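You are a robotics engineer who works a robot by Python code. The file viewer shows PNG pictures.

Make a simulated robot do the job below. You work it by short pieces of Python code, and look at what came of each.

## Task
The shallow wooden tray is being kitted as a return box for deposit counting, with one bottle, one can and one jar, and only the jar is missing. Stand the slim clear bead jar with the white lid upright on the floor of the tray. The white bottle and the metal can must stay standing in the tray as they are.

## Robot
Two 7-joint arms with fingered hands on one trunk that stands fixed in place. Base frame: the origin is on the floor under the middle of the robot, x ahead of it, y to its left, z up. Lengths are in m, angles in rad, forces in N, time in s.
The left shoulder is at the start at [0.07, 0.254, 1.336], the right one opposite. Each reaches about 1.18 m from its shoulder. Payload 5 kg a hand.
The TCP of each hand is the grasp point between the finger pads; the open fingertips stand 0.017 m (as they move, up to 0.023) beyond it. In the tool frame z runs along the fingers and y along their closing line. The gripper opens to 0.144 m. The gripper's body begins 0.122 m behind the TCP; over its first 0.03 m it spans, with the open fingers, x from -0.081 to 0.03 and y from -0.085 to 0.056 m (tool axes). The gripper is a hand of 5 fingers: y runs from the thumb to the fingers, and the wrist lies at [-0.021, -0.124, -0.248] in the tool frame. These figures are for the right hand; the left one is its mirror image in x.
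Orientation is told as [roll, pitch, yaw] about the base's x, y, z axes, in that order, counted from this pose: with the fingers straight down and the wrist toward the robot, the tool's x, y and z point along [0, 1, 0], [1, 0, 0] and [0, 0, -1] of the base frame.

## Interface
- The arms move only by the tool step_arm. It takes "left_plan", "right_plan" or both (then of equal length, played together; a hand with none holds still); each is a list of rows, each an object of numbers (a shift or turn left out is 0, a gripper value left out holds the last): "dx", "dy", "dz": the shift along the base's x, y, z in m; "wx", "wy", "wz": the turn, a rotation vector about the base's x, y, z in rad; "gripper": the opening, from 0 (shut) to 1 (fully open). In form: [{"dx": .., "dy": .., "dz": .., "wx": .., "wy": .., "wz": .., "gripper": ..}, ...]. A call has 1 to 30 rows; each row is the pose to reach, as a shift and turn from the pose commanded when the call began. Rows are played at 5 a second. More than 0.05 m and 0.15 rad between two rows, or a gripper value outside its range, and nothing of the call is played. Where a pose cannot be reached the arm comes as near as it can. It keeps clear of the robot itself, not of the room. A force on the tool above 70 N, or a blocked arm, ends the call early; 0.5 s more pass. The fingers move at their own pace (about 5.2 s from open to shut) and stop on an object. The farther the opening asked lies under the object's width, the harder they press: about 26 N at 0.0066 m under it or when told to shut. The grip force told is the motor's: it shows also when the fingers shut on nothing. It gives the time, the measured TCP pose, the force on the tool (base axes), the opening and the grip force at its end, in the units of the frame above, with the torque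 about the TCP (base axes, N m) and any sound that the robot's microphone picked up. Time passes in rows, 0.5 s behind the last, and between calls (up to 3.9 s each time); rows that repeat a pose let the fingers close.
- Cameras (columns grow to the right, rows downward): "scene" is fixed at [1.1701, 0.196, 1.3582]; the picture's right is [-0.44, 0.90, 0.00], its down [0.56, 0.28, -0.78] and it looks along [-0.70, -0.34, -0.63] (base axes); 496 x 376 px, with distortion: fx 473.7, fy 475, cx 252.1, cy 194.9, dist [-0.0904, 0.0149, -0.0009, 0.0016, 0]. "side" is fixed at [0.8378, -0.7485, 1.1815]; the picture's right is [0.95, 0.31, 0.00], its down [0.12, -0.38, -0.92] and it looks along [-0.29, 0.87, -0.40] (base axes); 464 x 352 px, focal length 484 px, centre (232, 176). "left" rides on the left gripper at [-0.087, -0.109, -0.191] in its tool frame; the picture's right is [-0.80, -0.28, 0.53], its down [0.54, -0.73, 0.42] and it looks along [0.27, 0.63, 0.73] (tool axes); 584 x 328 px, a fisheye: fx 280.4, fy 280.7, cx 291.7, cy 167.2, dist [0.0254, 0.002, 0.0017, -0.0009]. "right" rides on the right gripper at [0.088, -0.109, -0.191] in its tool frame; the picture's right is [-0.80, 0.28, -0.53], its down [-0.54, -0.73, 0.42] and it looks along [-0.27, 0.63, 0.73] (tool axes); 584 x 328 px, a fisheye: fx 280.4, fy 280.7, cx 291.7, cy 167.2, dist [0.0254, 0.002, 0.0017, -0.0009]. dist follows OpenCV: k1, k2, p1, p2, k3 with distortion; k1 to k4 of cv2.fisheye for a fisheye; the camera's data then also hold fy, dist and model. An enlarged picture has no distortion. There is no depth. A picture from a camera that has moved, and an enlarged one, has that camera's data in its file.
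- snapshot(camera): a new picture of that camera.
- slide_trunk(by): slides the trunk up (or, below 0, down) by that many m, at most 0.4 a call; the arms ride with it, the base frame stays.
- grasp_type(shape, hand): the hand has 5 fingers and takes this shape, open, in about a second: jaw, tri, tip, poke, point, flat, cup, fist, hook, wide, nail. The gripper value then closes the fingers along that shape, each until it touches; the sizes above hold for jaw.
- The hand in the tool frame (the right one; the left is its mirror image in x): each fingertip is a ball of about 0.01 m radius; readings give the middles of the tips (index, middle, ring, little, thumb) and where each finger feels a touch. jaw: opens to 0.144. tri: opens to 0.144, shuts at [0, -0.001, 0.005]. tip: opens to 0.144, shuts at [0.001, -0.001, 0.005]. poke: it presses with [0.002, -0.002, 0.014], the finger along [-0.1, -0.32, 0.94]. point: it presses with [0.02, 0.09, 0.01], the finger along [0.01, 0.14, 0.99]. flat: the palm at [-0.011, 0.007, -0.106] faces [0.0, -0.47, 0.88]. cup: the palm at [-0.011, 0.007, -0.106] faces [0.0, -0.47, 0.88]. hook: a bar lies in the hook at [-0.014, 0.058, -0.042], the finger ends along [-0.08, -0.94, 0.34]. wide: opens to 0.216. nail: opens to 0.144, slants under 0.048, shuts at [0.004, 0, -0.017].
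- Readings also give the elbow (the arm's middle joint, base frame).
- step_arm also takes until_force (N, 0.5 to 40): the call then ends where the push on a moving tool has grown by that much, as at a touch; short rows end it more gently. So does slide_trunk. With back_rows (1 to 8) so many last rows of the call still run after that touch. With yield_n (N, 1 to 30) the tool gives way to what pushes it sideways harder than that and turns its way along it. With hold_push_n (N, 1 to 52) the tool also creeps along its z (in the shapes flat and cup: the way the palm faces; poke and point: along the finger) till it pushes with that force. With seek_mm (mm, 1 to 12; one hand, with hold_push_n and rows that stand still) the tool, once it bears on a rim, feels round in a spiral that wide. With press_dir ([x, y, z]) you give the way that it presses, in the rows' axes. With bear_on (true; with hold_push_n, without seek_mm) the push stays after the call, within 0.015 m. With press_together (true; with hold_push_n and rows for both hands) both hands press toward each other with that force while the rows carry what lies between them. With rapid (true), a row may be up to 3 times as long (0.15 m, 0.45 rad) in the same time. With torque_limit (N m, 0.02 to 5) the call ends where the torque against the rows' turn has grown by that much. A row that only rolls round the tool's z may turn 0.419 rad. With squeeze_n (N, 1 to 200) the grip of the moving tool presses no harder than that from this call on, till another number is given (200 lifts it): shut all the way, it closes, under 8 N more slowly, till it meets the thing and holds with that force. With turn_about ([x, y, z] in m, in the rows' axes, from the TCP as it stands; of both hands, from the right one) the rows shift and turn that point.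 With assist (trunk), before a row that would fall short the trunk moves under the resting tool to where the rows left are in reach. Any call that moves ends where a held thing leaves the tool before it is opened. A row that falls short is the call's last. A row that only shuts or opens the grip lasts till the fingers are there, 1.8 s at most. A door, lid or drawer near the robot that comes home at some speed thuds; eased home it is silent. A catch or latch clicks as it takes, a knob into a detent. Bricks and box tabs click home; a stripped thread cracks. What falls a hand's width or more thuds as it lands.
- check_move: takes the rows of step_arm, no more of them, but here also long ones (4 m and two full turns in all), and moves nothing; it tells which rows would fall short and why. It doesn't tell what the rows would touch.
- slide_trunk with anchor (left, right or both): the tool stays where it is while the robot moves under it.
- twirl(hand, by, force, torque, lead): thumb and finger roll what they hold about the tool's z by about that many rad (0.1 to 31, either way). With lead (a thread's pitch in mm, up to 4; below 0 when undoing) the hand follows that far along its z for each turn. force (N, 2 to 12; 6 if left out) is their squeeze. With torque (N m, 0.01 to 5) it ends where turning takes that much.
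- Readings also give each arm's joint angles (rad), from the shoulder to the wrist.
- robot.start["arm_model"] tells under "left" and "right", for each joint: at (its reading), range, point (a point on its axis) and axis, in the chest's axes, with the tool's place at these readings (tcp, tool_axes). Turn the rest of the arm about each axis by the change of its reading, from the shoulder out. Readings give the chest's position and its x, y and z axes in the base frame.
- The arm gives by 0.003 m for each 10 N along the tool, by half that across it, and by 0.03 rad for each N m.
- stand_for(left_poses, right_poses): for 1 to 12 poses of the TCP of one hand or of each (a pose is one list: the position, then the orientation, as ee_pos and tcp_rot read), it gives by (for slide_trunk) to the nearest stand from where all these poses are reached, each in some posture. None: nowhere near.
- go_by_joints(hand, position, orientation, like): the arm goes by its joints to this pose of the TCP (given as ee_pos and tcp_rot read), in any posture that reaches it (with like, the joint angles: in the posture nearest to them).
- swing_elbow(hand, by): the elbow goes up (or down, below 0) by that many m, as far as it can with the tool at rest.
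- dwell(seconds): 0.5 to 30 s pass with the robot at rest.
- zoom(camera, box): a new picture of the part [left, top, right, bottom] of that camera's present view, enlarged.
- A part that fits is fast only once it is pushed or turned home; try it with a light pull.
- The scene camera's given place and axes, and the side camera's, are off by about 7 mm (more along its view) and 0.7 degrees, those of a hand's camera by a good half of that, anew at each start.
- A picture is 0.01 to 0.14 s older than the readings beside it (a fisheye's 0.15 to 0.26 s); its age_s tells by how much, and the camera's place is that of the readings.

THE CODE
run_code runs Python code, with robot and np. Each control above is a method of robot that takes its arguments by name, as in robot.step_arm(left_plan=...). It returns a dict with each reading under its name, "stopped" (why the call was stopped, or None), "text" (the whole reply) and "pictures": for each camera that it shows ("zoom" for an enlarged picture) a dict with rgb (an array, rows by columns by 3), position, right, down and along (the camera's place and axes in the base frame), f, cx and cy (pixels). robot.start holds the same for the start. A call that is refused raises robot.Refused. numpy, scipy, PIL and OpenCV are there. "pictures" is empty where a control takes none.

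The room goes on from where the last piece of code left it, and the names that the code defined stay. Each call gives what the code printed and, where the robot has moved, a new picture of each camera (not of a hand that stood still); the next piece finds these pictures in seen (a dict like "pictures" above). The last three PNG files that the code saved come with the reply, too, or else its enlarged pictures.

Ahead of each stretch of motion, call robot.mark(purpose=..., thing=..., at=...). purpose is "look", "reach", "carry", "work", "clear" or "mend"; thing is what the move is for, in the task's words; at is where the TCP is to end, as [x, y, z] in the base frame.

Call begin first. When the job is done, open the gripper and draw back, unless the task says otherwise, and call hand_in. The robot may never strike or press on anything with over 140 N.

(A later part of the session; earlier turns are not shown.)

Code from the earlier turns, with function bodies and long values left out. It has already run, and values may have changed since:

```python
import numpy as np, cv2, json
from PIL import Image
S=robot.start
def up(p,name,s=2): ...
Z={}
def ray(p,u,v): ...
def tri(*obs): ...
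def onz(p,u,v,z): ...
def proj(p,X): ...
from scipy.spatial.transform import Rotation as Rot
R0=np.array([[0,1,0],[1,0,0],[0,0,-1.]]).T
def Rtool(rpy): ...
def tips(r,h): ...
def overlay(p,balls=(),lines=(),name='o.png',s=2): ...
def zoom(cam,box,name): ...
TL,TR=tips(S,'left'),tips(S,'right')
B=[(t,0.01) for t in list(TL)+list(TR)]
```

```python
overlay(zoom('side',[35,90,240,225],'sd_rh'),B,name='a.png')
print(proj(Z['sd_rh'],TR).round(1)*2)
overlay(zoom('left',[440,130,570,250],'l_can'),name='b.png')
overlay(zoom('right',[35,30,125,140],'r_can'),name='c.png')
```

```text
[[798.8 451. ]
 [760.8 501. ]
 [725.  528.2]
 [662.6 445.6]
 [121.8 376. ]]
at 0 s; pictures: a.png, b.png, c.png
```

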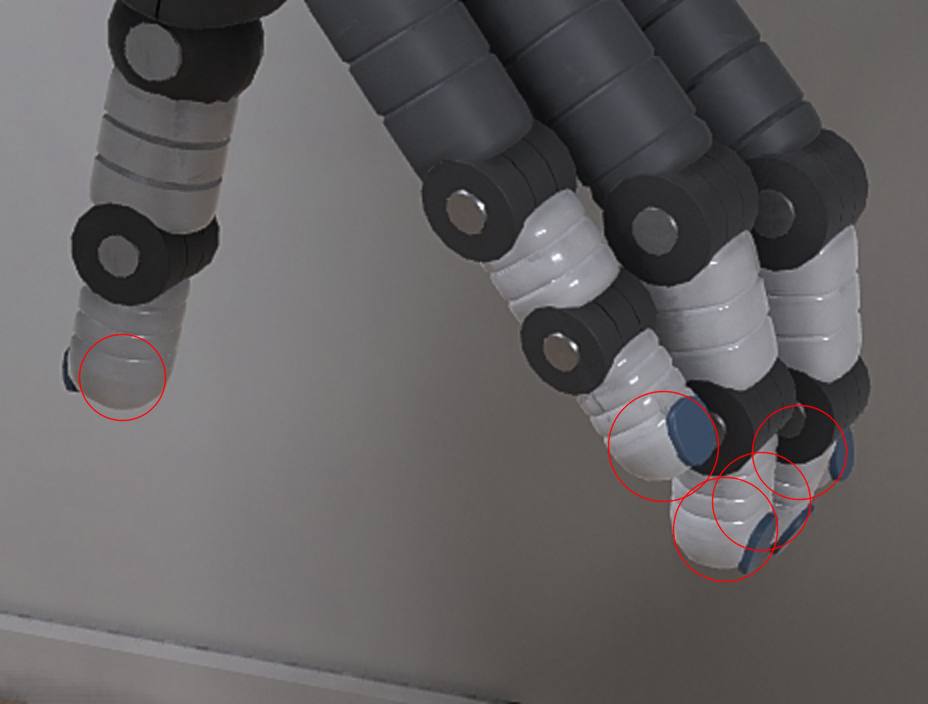

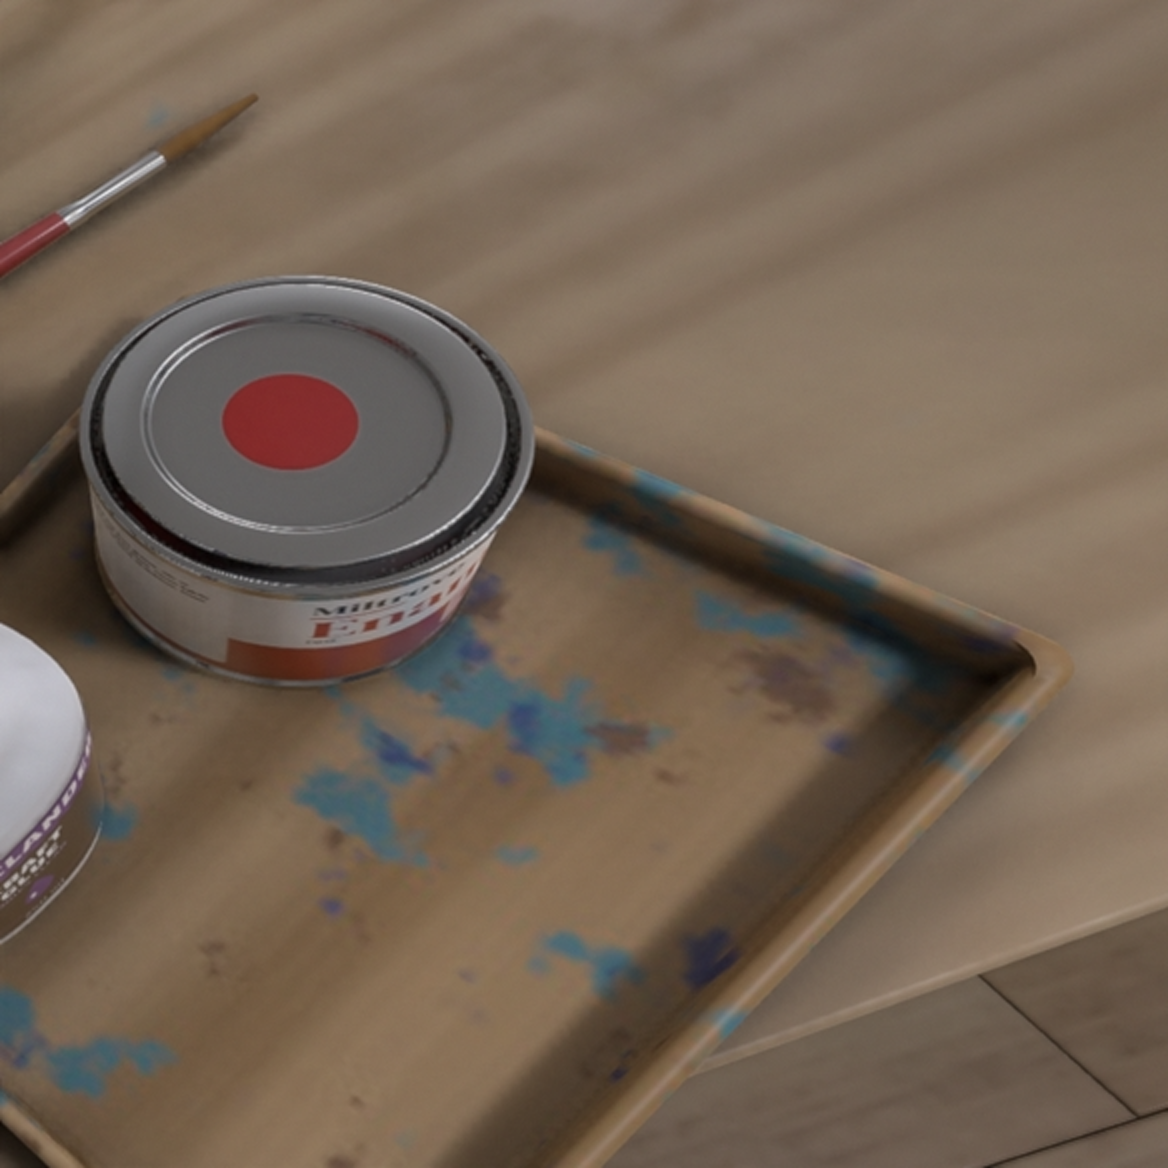

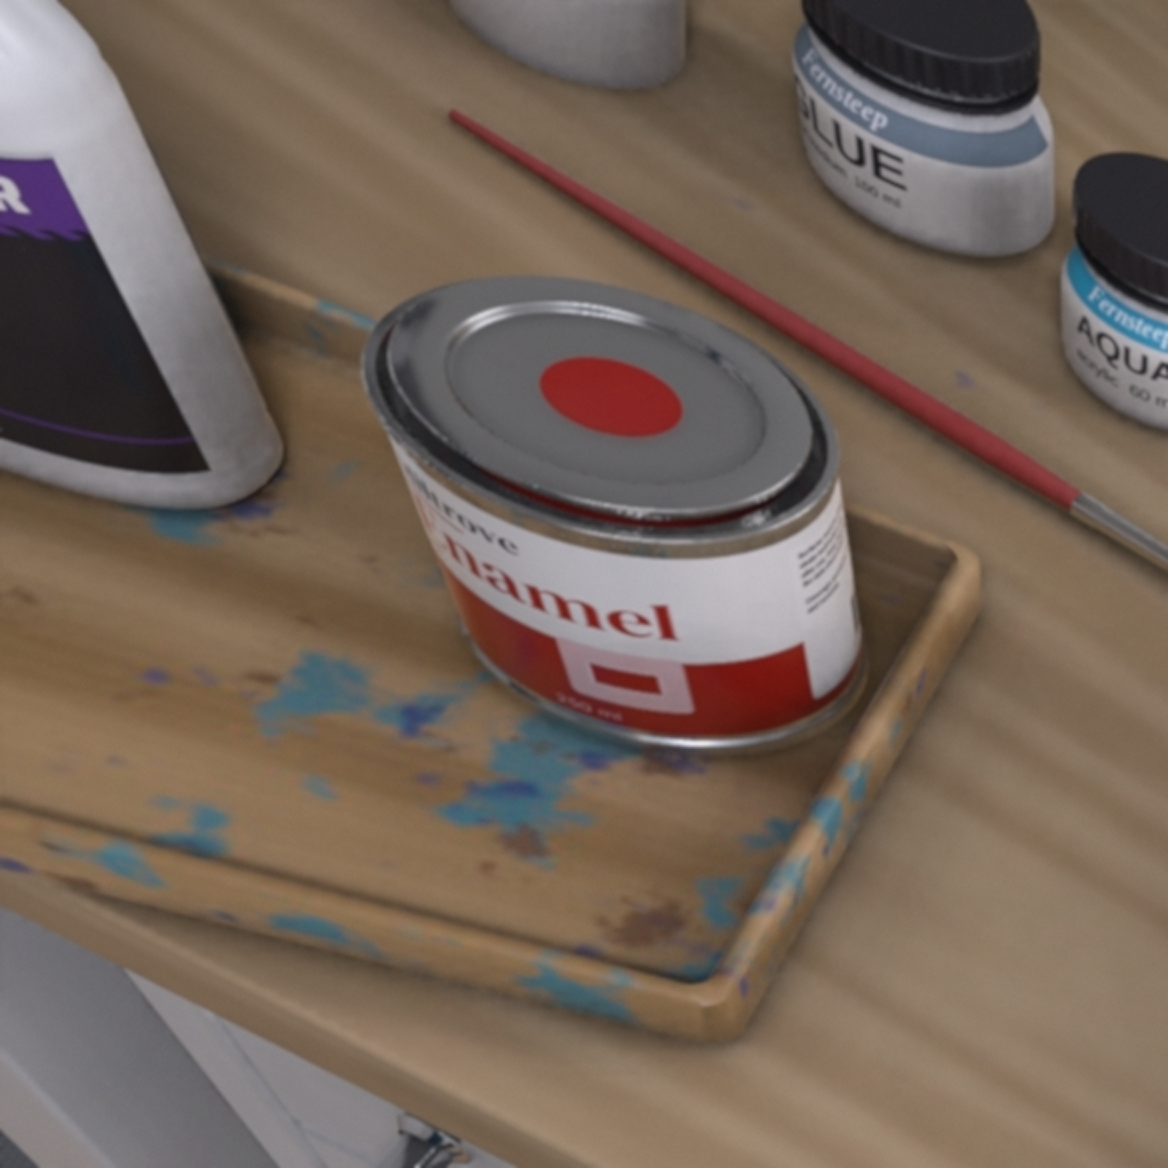

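```python
from scipy.optimize import least_squares
for n in Z:
    Z[n]['cam']={'sc':'scene','sd':'side','r':'right','l':'left'}[n.split('_')[0]]
h=lambda n,u,v:(n,(u-.5)/2,(v-.5)/2)
OBS={
'lid':[('sc_jar',137,115),('sd_jar',346,92),('r_jar',428,157)],
'disc1':[('sc_jar',375,173.5),('sd_jar',169,151.5),('r_jar',168,312)],
'disc2':[('sd_jar',113,296),('r_jar',371,414)],
'blot':[('sd_jar',226,266),('r_jar',351,317)],
'can':[('sc_tray',147,143),('sd_tray',251,203),h('l_can',290,421),h('r_can',611,397)],
'btip':[('sc_tray',384,22),h('sd_lh',232,557),('r_tray',118,277)],
'NR':[('sc_tray',86,70),('sd_tray',101,313),h('l_can',1050,655),h('r_can',722,990)],
'FR':[('sc_tray',50,283),('sd_tray',329,311),h('r_can',962,552)],
'NL':[('sc_tray',407,96),('sd_tray',83,195),('l_tray2',219,451),('r_tray',76,487)],
'FL':[('sc_tray',430,319),('l_tray2',12,260)],
'brushtip':[h('l_can',257,97),('r_tray',432,489)],
'brushend':[h('r_can',451,115),('sd_tray',401,236),('l_tray',122,75)],
'ferr':[h('l_can',62,220),h('r_can',1076,502),('sd_tray',401,331)],
'dot':[h('l_can',331,906),h('r_can',155,677)],
'dot2':[h('l_can',503,775),h('r_can',428,779)],
'dot3':[h('l_can',516,855),h('r_can',319,787)],
'dot4':[h('l_can',785,680),h('r_can',650,922)],
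}
KN=[(TL[0],h('sc_lh',158,432)),(TL[3],h('sc_lh',790,478)),(TR[0],h('sc_rh',421,579)),(TR[4],h('sc_rh',848,288)),
    (TL[0],h('sd_lh',727,506)),(TL[4],h('sd_lh',126,441)),(TR[4],h('sd_rh',124,366)),(TR[2],h('sd_rh',722,519)),(TR[3],h('sd_rh',657,432))]
cams=['scene','side','right','left'];names=list(OBS)
def corr(p,c):
    q=dict(p);R=Rot.from_rotvec(c[3:]).as_matrix()
    A=np.stack([p['right'],p['down'],p['along']],1)
    q['position']=p['position']+A@c[:3];A=A@R
    q['right'],q['down'],q['along']=A.T
    return q
X0=np.array([tri(*[(Z[n],u,v) for n,u,v in OBS[k]])[0] for k in names])
def res(x):
    C=dict(zip(cams,x[:24].reshape(4,6)));X=x[24:].reshape(-1,3);r=[]
    for c in cams:
        s=1 if c in('scene','side') else .55
        r+=list(C[c]/(s*np.array([.005,.005,.009,.009,.009,.009])))
    def e(P,o,sg):
        oo,d=ray(corr(Z[o[0]],C[Z[o[0]]['cam']]),o[1],o[2]);return list(np.cross(P-oo,d)/sg)
    for k,P in zip(names,X):
        for o in OBS[k]: r+=e(P,o,.001)
    for P,o in KN: r+=e(P,o,.0015)
    return np.array(r)
sol=least_squares(res,np.r_[np.zeros(24),X0.ravel()],x_scale=.01)
C=dict(zip(cams,sol.x[:24].reshape(4,6)));P=dict(zip(names,sol.x[24:].reshape(-1,3)))
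print(sol.cost)
for c in cams: print(c,C[c].round(4))
ZC=lambda n:corr(Z[n],C[Z[n]['cam']])
for k in names: print(k,tri(*[(ZC(n),u,v) for n,u,v in OBS[k]]))
def top(p,z,name,x0=.58,x1=.86,y0=-.09,y1=.21,s=3000):
    xs=np.arange(x1,x0,-1/s);ys=np.arange(y1,y0,-1/s)
    G=np.stack(np.meshgrid(xs,ys,indexing='ij')+[np.full((len(xs),len(ys)),z)] if isinstance(np.meshgrid(xs,ys),list) else list(np.meshgrid(xs,ys,indexing='ij'))+[np.full((len(xs),len(ys)),z)],-1)
    uv=proj(p,G.reshape(-1,3)).reshape(len(xs),len(ys),2).astype(np.float32)
    im=cv2.remap(p['rgb'],uv[...,0],uv[...,1],cv2.INTER_CUBIC)
    for x in np.arange(np.ceil(x0*50)/50,x1,.02):
        r=int((x1-x)*s);cv2.line(im,(0,r),(im.shape[1],r),(255,255,0),1);cv2.putText(im,'%.2f'%x,(2,r-2),0,.45,(255,255,255),1)
    for y in np.arange(np.ceil(y0*50)/50,y1,.02):
        c=int((y1-y)*s);cv2.line(im,(c,0),(c,im.shape[0]),(255,255,0),1);cv2.putText(im,'%.2f'%y,(c+2,14),0,.45,(255,255,255),1)
    Image.fromarray(im).save(name)
top(ZC('l_tray2'),P['dot'][2],'a.png')
```

```text
21.11305988827817
scene [-0.0001  0.0024  0.0145  0.0104 -0.0061 -0.0019]
side [-0.0004  0.0024  0.0018  0.0009  0.0016 -0.005 ]
right [ 0.0047  0.0011 -0.0043 -0.0034  0.0065  0.0044]
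left [-0.0026  0.0012 -0.0012 -0.0037 -0.0027 -0.0041]
lid (array([ 0.7633, -0.2504,  0.8321]), [0.0004, 0.0005, 0.0007])
disc1 (array([ 0.6848, -0.2005,  0.7524]), [0.0005, 0.0002, 0.0005])
disc2 (array([ 0.6894, -0.2893,  0.7518]), [0.0002, 0.0002])
blot (array([ 0.7247, -0.2595,  0.7512]), [0.0001, 0.0001])
can (array([0.7513, 0.0174, 0.8294]), [0.0006, 0.0003, 0.0003, 0.0005])
btip (array([0.7182, 0.1182, 0.9297]), [0.0002, 0.0004, 0.0004])
NR (array([ 0.6688, -0.0611,  0.7697]), [0.001, 0.0023, 0.0006, 0.0025])
FR (array([ 0.8123, -0.0083,  0.7699]), [0.0004, 0.0006, 0.0007])
NL (array([0.6033, 0.1196, 0.7698]), [0.0005, 0.0004, 0.0004, 0.0007])
FL (array([0.746 , 0.172 , 0.7704]), [0.0003, 0.0003])
brushtip (array([ 0.8604, -0.0618,  0.761 ]), [0.0004, 0.0004])
brushend (array([0.8547, 0.1583, 0.7547]), [0.0014, 0.0003, 0.0012])
ferr (array([ 0.8598, -0.0037,  0.7592]), [0.0003, 0.0008, 0.0011])
dot (array([0.6776, 0.0611, 0.7543]), [0.0001, 0.0001])
dot2 (array([0.6873, 0.0167, 0.755 ]), [0.0, 0.0])
dot3 (array([0.6733, 0.0259, 0.7549]), [0.0002, 0.0002])
dot4 (array([ 0.6829, -0.0341,  0.7559]), [0.0002, 0.0002])
at 0 s; pictures: a.png
```

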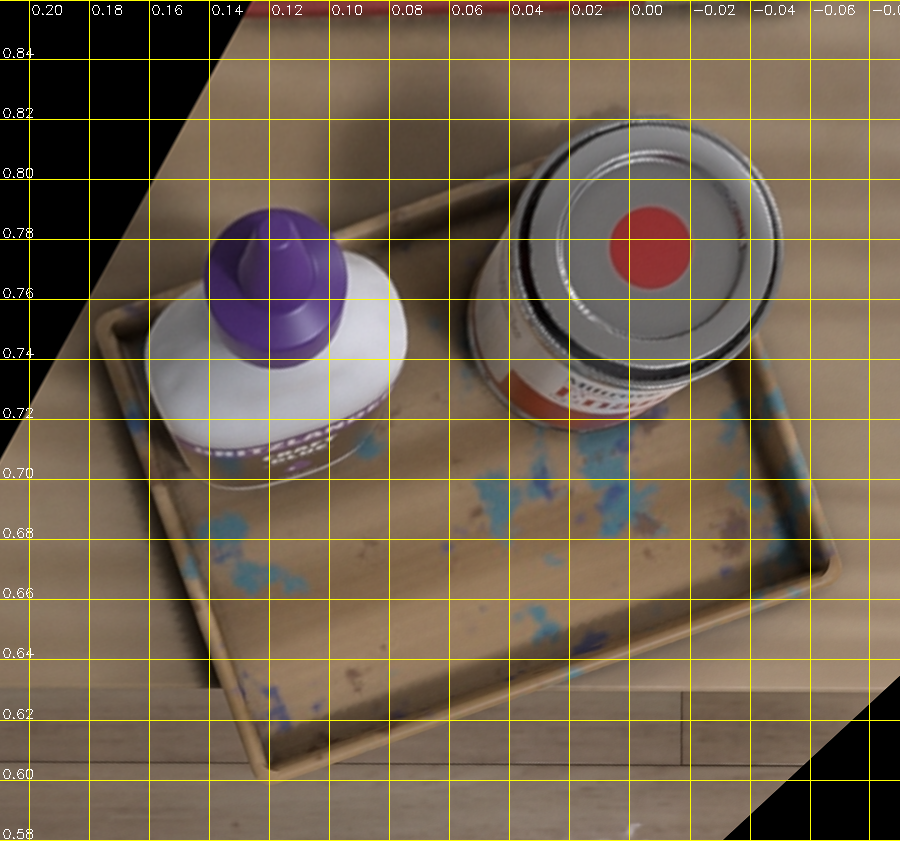

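```python
yaw=np.radians(-80)
Rt=Rtool([0,0,yaw])
jar=np.array([0.7633,-0.2504,0.832]); spot=np.array([0.676,0.040,0.755])
off=Rt@np.array([0.003,0,0])   # jar axis in the tool frame
p0=np.array(S['left_ee_pos'])
pre=np.r_[(jar-off)[:2],0.885]
def bez(Ps,n):
    Ps=np.array(Ps,float);t=np.linspace(0,1,400)[:,None];Q=[np.tile(p,(400,1)) for p in Ps]
    while len(Q)>1: Q=[a*(1-t)+b*t for a,b in zip(Q,Q[1:])]
    Q=Q[0];s=np.r_[0,np.cumsum(np.linalg.norm(np.diff(Q,axis=0),axis=1))];s/=s[-1]
    k=np.arange(1,n+1)/n;e=k*k*(3-2*k)
    return np.stack([np.interp(e,s,Q[:,i]) for i in range(3)],1),e
def row(d,w=(0,0,0),g=None):
    r=dict(zip(['dx','dy','dz','wx','wy','wz'],map(float,list(d)+list(w))))
    if g is not None:r['gripper']=float(g)
    return r
Q,e=bez([p0,p0+[0,-.02,.11],[pre[0],pre[1]+.02,1.04],pre],20)
plan1=[row(q-p0,(0,0,yaw*k),1-.5*k) for q,k in zip(Q,e)]
for q,k in list(zip(Q,e))[:12]:
    T=np.array(S['left_fingertips']);T[:,1]*=(1-.44*k)
    T=q+T@Rtool([0,0,yaw*k]).T
    print(q.round(3),np.linalg.norm(T-P['btip'],axis=1).min().round(3))
ext=[row(np.r_[pre[:2],.828]-p0,(0,0,yaw)),row(np.r_[pre[:2],.93]-p0,(0,0,yaw)),row(np.r_[spot[:2],.93]-p0,(0,0,yaw)),row(np.r_[spot[:2],.83]-p0,(0,0,yaw))]
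print(robot.check_move(left_plan=plan1+ext)['text'])
```

```text
[0.757 0.202 0.944] 0.096
[0.757 0.198 0.954] 0.096
[0.757 0.187 0.968] 0.093
[0.757 0.169 0.982] 0.088
[0.757 0.144 0.994] 0.083
[0.758 0.114 1.003] 0.079
[0.758 0.079 1.009] 0.082
[0.758 0.042 1.013] 0.093
[0.759 0.003 1.013] 0.113
[ 0.759 -0.037  1.011] 0.138
[ 0.759 -0.076  1.005] 0.166
[ 0.759 -0.114  0.997] 0.196
every row is in reach
left fingertips at the last pose, as now bent (base frame): [[0.681, -0.041, 0.826], [0.706, -0.037, 0.825], [0.729, -0.034, 0.831], [0.75, -0.027, 0.857], [0.661, 0.123, 0.828]]
at 0 s; pictures: scene, side
```

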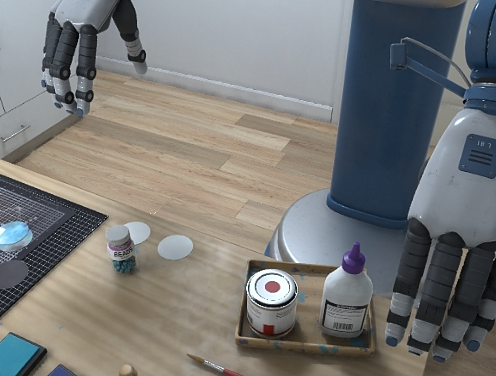

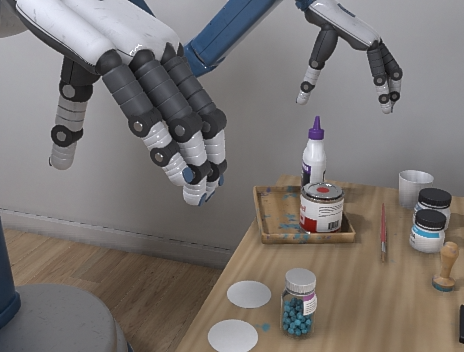

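```python
robot.mark(purpose='reach',thing='slim clear bead jar with the white lid',at=[float(pre[0]),float(pre[1]),0.828])
r=robot.grasp_type(shape='tri',hand='left')
print(r['left_fingertips'],r['stopped'])
r=robot.step_arm(left_plan=plan1)
print(r['text'])
```

```text
[[-0.0123, 0.081, 0.0052], [0.012, 0.0815, 0.0055], [0.0362, -0.0095, -0.0754], [0.0523, -0.0137, -0.0801], [-0.0001, -0.0832, 0.0033]] None
t: 6.0
left_ee_pos: [0.759, -0.2508, 0.8862]
left_tcp_rot: [0.001, 0.007, -1.395]
left_force: [-0.6, 0.2, 0.0]
left_moment: [0.02, 0.0, 0.0]
left_grip_width: 0.0724
left_finger_force: 0.0
left_shape: tri
left_fingertips: [[-0.0124, 0.0463, 0.0057], [0.0134, 0.0459, 0.0053], [0.035, -0.0103, -0.079], [0.052, -0.0116, -0.0878], [-0.0001, -0.047, 0.0033]]
left_joint angles: [1.045, -0.016, -1.131, 1.098, 1.185, -1.096, -0.494]
left_elbow: [0.4822, 0.2166, 1.1162]
right_ee_pos: [0.605, -0.355, 0.9971]
right_tcp_rot: [0.002, 0.001, 0.0]
right_force: [-0.8, -0.5, -1.0]
right_moment: [0.02, 0.0, -0.02]
right_grip_width: 0.1439
right_finger_force: 0.0
right_shape: jaw
right_fingertips: [[0.0091, 0.0805, 0.0047], [-0.0155, 0.0814, 0.0054], [-0.0396, 0.0835, 0.0002], [-0.0611, 0.081, -0.0258], [-0.0013, -0.0823, 0.0039]]
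right_joint angles: [0.279, 1.028, -0.279, 2.306, 0.737, -1.473, 0.752]
right_elbow: [0.1718, -0.6485, 1.1025]
left joints allow a turn about the tool's z of: [0.698, -1.745]
trunk travel left (down, up): [-0.434, 0.506]
chest position: [0.0066, -0.0035, 1.3367]
chest axes: [[1.0, 0.0, -0.0053], [0.0, 1.0, 0.0026], [0.0053, -0.0026, 1.0]]
at 6 s; pictures: scene, left, side
```

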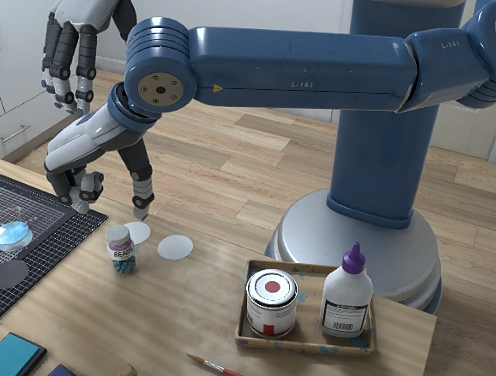

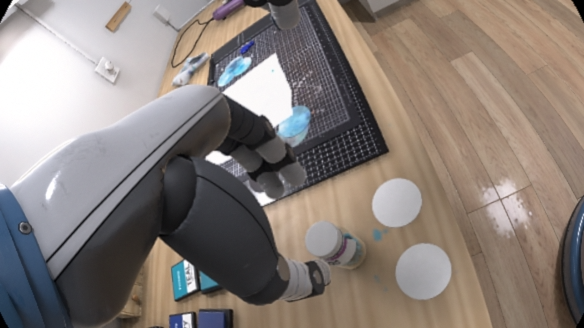

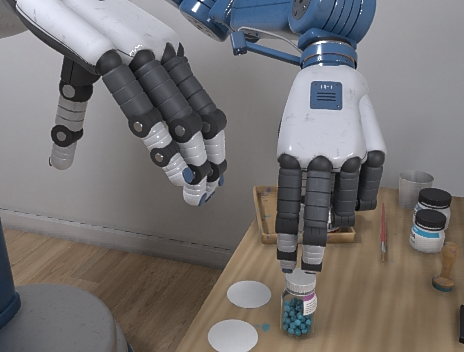

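```python
def circ(c,rad,z=None):
    t=np.linspace(0,2*np.pi,60);return np.stack([c[0]+rad*np.cos(t),c[1]+rad*np.sin(t),np.full(60,c[2] if z is None else z)],1)
T=tips(r,'left');print(T.round(4))
B=[(t,.01) for t in T]
L=[circ(jar,.019),circ(jar,.019,.819),circ(jar,.022,.752)]
zoom('scene',[35,130,215,290],'sc2');overlay(ZC('sc2'),B,L,'a.png')
zoom('side',[230,195,390,345],'sd2');overlay(ZC('sd2'),B,L,'b.png')
zoom('left',[240,135,460,320],'l2');overlay(ZC('l2'),B+[(P['disc1'],.002),(P['disc2'],.002),(P['blot'],.002)],L,'c.png')
```

```text
[[ 0.7549 -0.2985  0.8802]
 [ 0.7802 -0.2936  0.8806]
 [ 0.7917 -0.2351  0.9653]
 [ 0.8082 -0.2309  0.9741]
 [ 0.7507 -0.2045  0.8832]]
at 6 s; pictures: a.png, b.png, c.png
```

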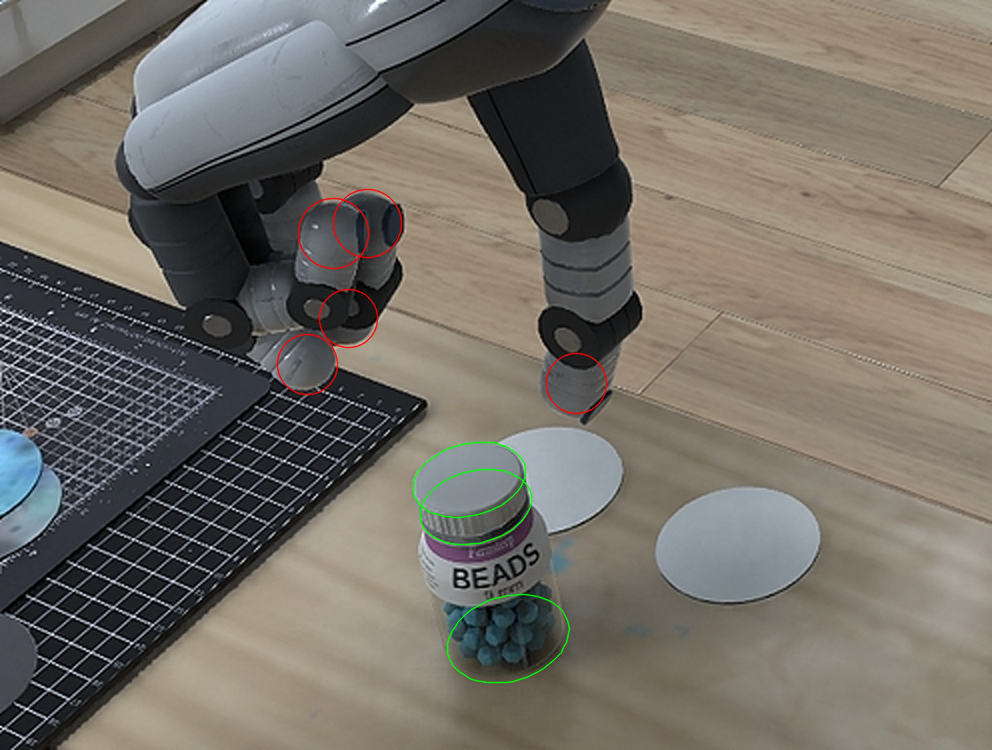

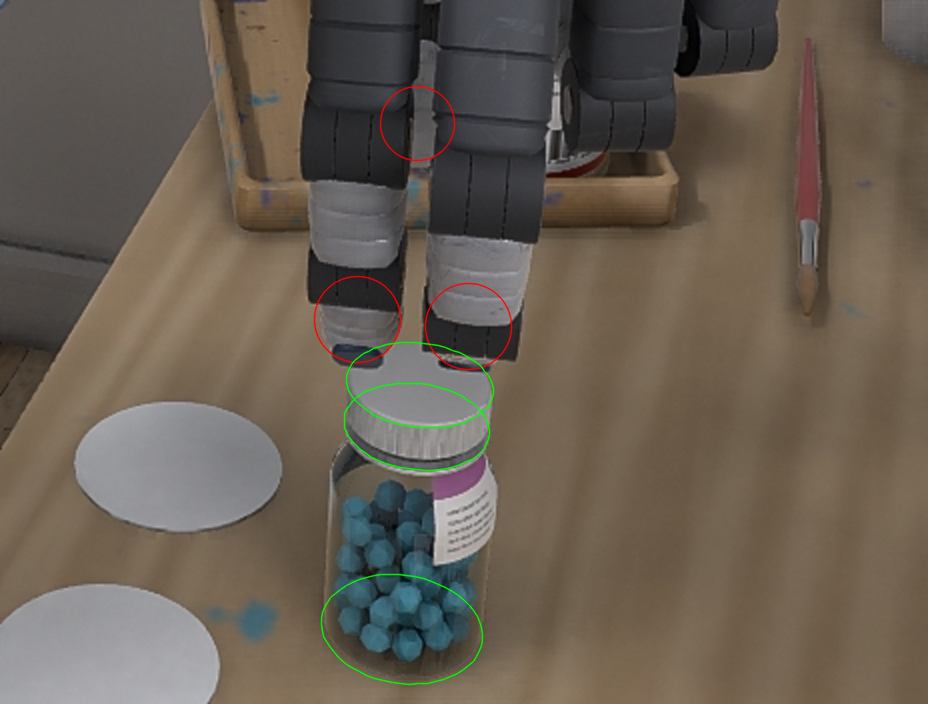

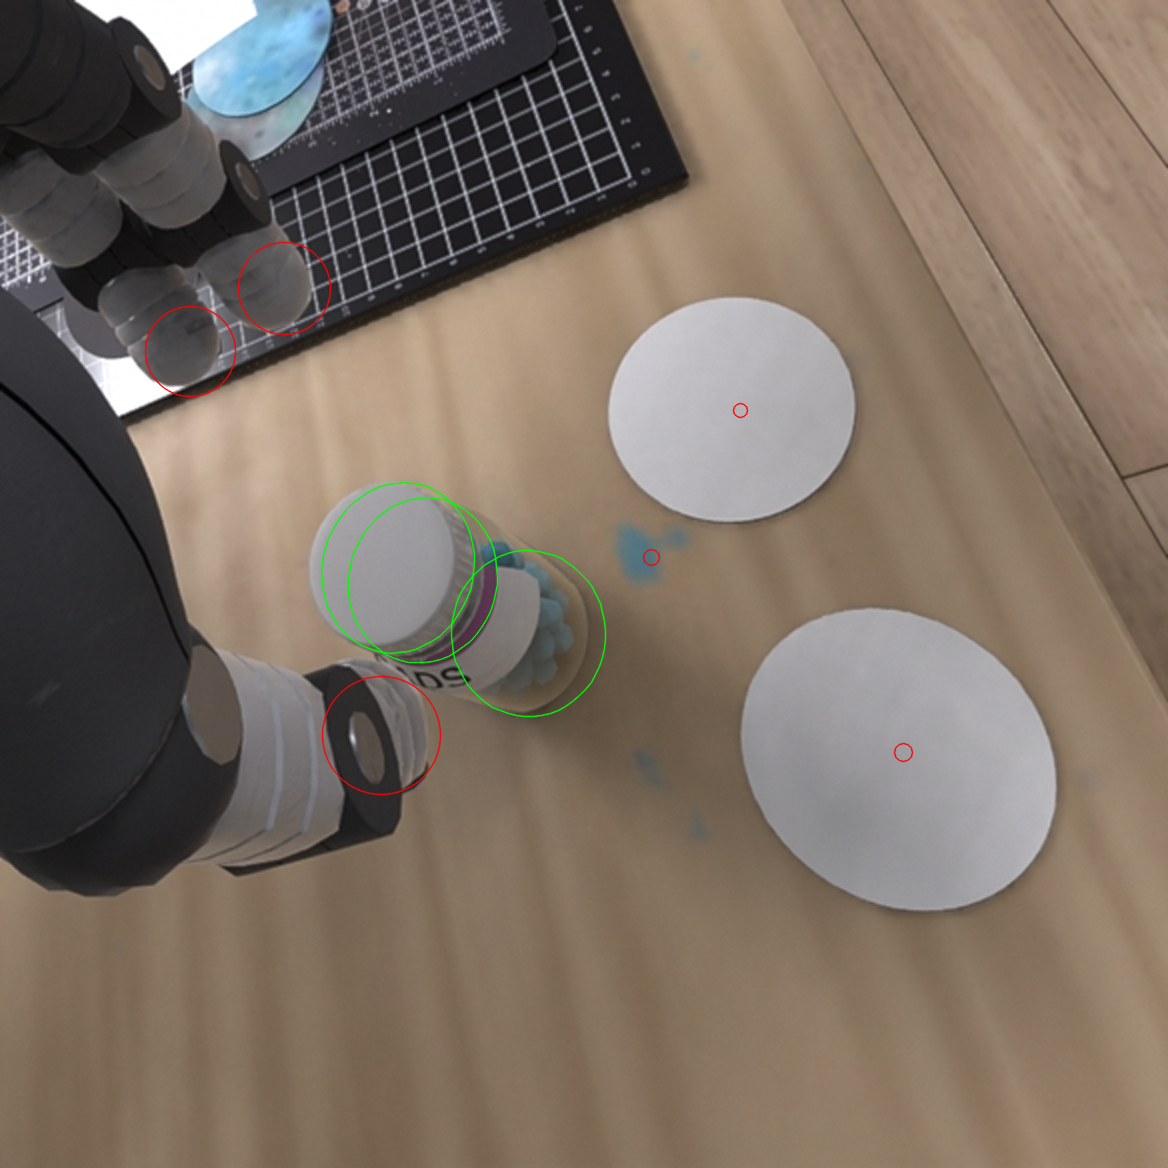

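```python
goal=np.array([0.7637,-0.2493,0.830])
robot.mark(purpose='reach',thing='slim clear bead jar with the white lid',at=goal.tolist())
d=goal-np.array(r['left_ee_pos'])+[-.0003,0,0]
ease=lambda n:[(k*k*(3-2*k)) for k in np.arange(1,n+1)/n]
r=robot.step_arm(left_plan=[row(d*[min(1,1.5*k),min(1,1.5*k),k],g=.5-.12*k) for k in ease(6)])
def show(r):
    for k in ['stopped','t','left_ee_pos','left_tcp_rot','left_force','left_moment','left_grip_width','left_finger_force','left_fingertips','left_elbow']: print(k,r.get(k))
    print([l for l in r['text'].split('\n') if not l.startswith(('left_','right_','chest','trunk','t:')) or 'touch' in l])
show(r)
B=[(t,.01) for t in tips(r,'left')[[0,1,4]]]
zoom('scene',[60,185,180,285],'sc2');overlay(ZC('sc2'),B,[],'a.png')
zoom('side',[240,245,370,345],'sd2');overlay(ZC('sd2'),B,[],'b.png')
zoom('left',[230,150,400,300],'l2');overlay(ZC('l2'),[],[],'c.png')
```

```text
stopped None
t 7.7
left_ee_pos [0.7643, -0.248, 0.8294]
left_tcp_rot [0.002, 0.001, -1.398]
left_force [0.3, -0.1, 0.5]
left_moment [0.01, 0.01, 0.02]
left_grip_width 0.0541
left_finger_force 0.0
left_fingertips [[-0.0116, 0.0369, 0.0059], [0.012, 0.0378, 0.0051], [0.0358, -0.0097, -0.0781], [0.0519, -0.0113, -0.0877], [0.0002, -0.0394, 0.0038]]
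left_elbow [0.4822, 0.2137, 1.1201]
["left joints allow a turn about the tool's z of: [0.524, -1.745]"]
at 8 s; pictures: scene, left, side, a.png, b.png, c.png
```

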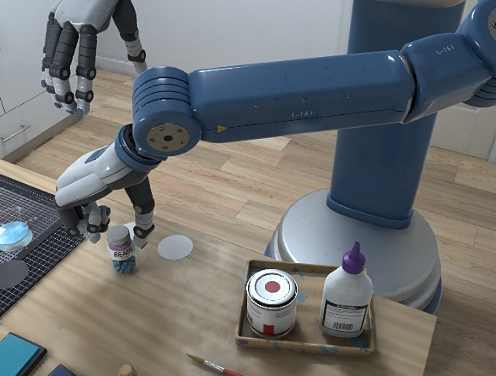

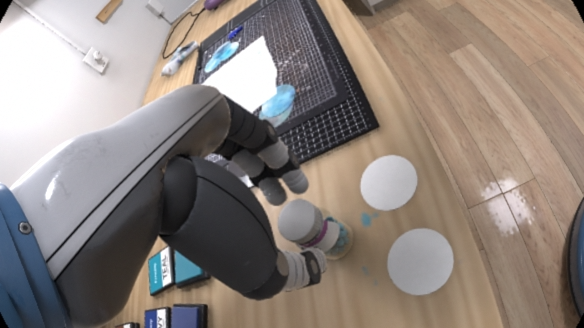

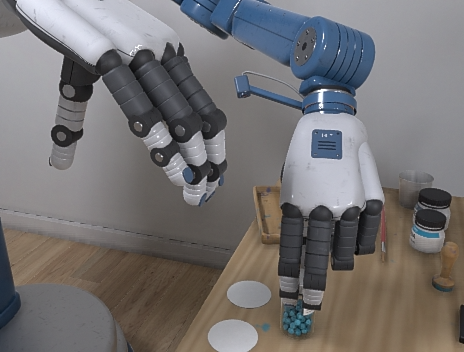

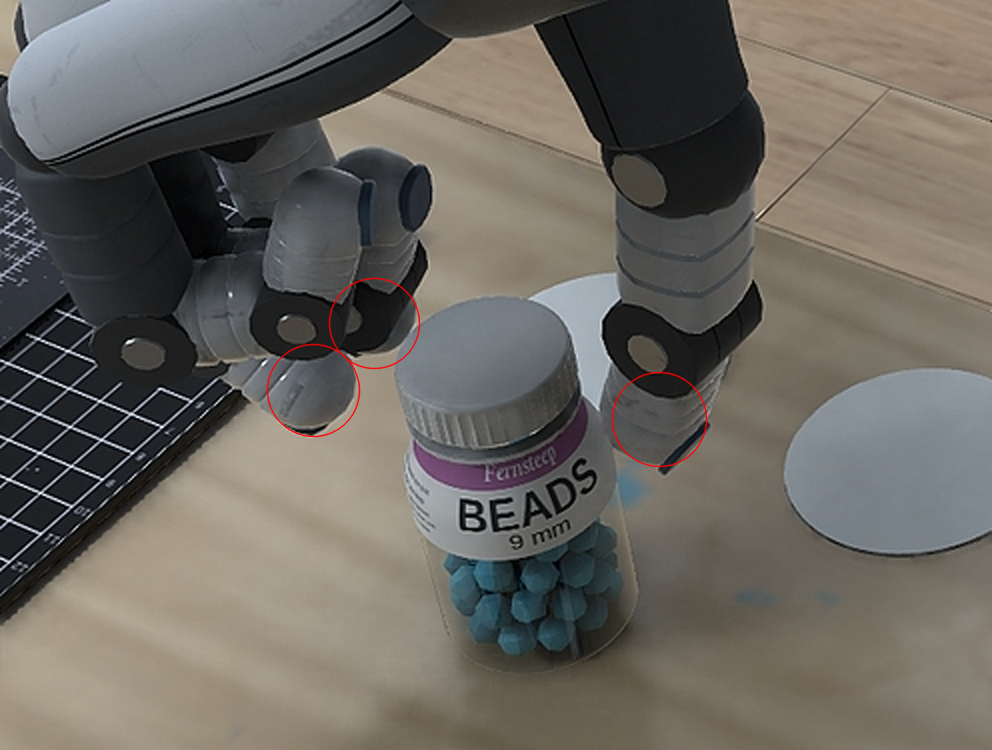

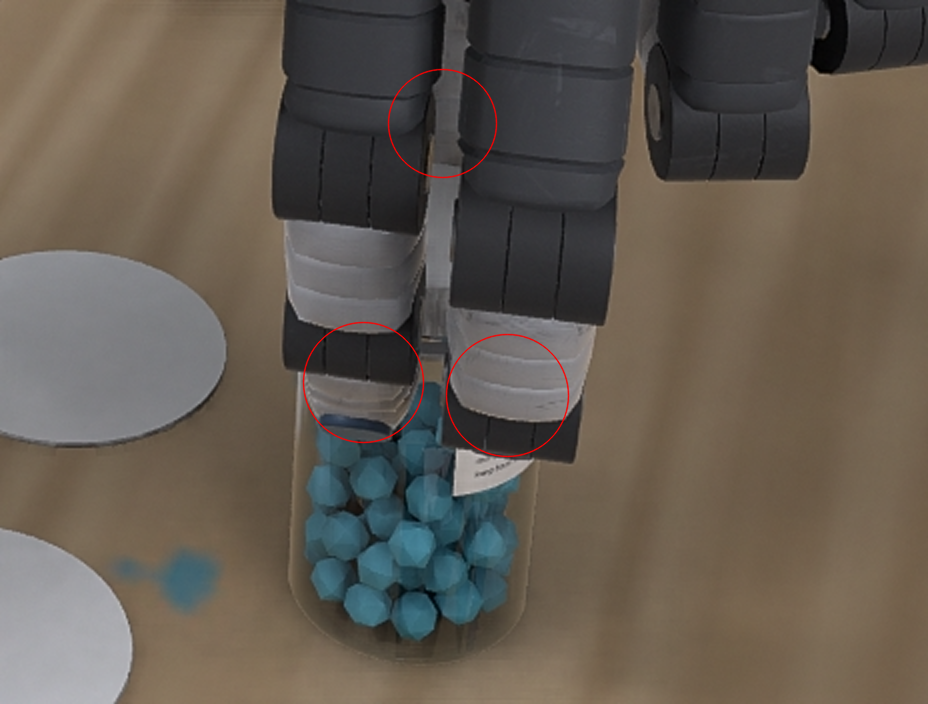

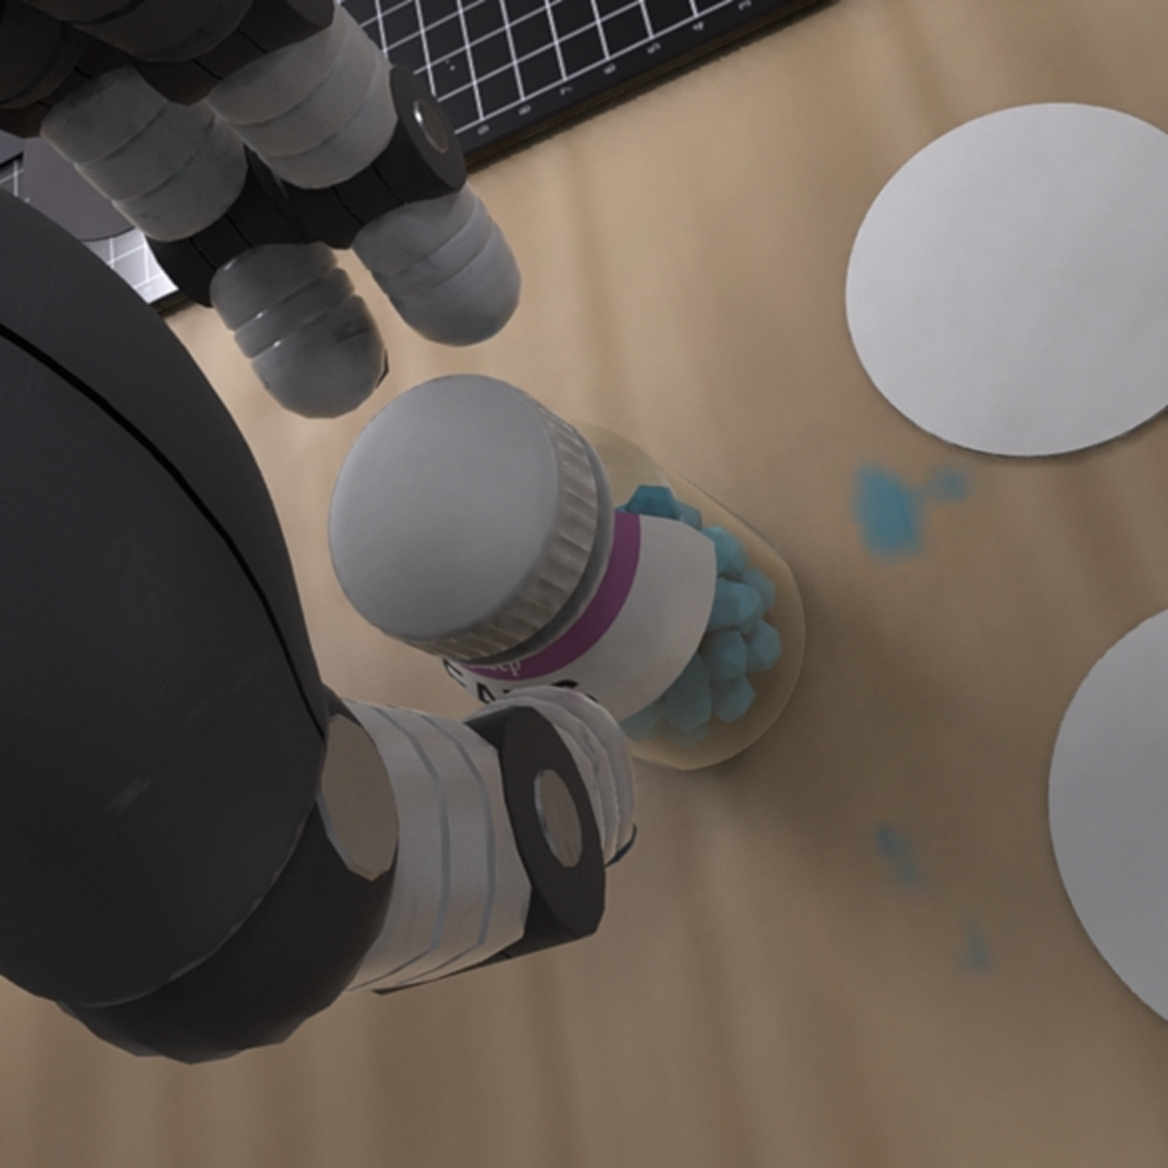

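```python
r=robot.step_arm(left_plan=[row((0,0,0),g=0)],squeeze_n=12)
show(r)
B=[(t,.01) for t in tips(r,'left')[[0,1,4]]]
zoom('scene',[60,185,180,285],'sc3');overlay(ZC('sc3'),B,[],'a.png')
zoom('side',[240,245,370,345],'sd3');overlay(ZC('sd3'),B,[],'b.png')
zoom('left',[230,150,400,300],'l3');overlay(ZC('l3'),[],[],'c.png')
```

```text
stopped None
t 9.7
left_ee_pos [0.7646, -0.2474, 0.8305]
left_tcp_rot [0.002, 0.001, -1.396]
left_force [0.1, -0.5, 0.4]
left_moment [0.02, -0.02, 0.0]
left_grip_width 0.0289
left_finger_force 8.2
left_fingertips [[-0.0126, 0.0253, 0.0064], [0.0118, 0.0246, 0.005], [0.0354, -0.0105, -0.0874], [0.0519, -0.0106, -0.0961], [0.0003, -0.0253, 0.0039]]
left_elbow [0.4822, 0.2137, 1.1201]
['left_touch: [[-0.0093, 0.0182, 0.0055], [0.0079, 0.0173, 0.0046], -, -, [0.0012, -0.0157, 0.0038]]', "left joints allow a turn about the tool's z of: [0.524, -1.745]"]
at 10 s; pictures: scene, left, side, a.png, b.png, c.png
```

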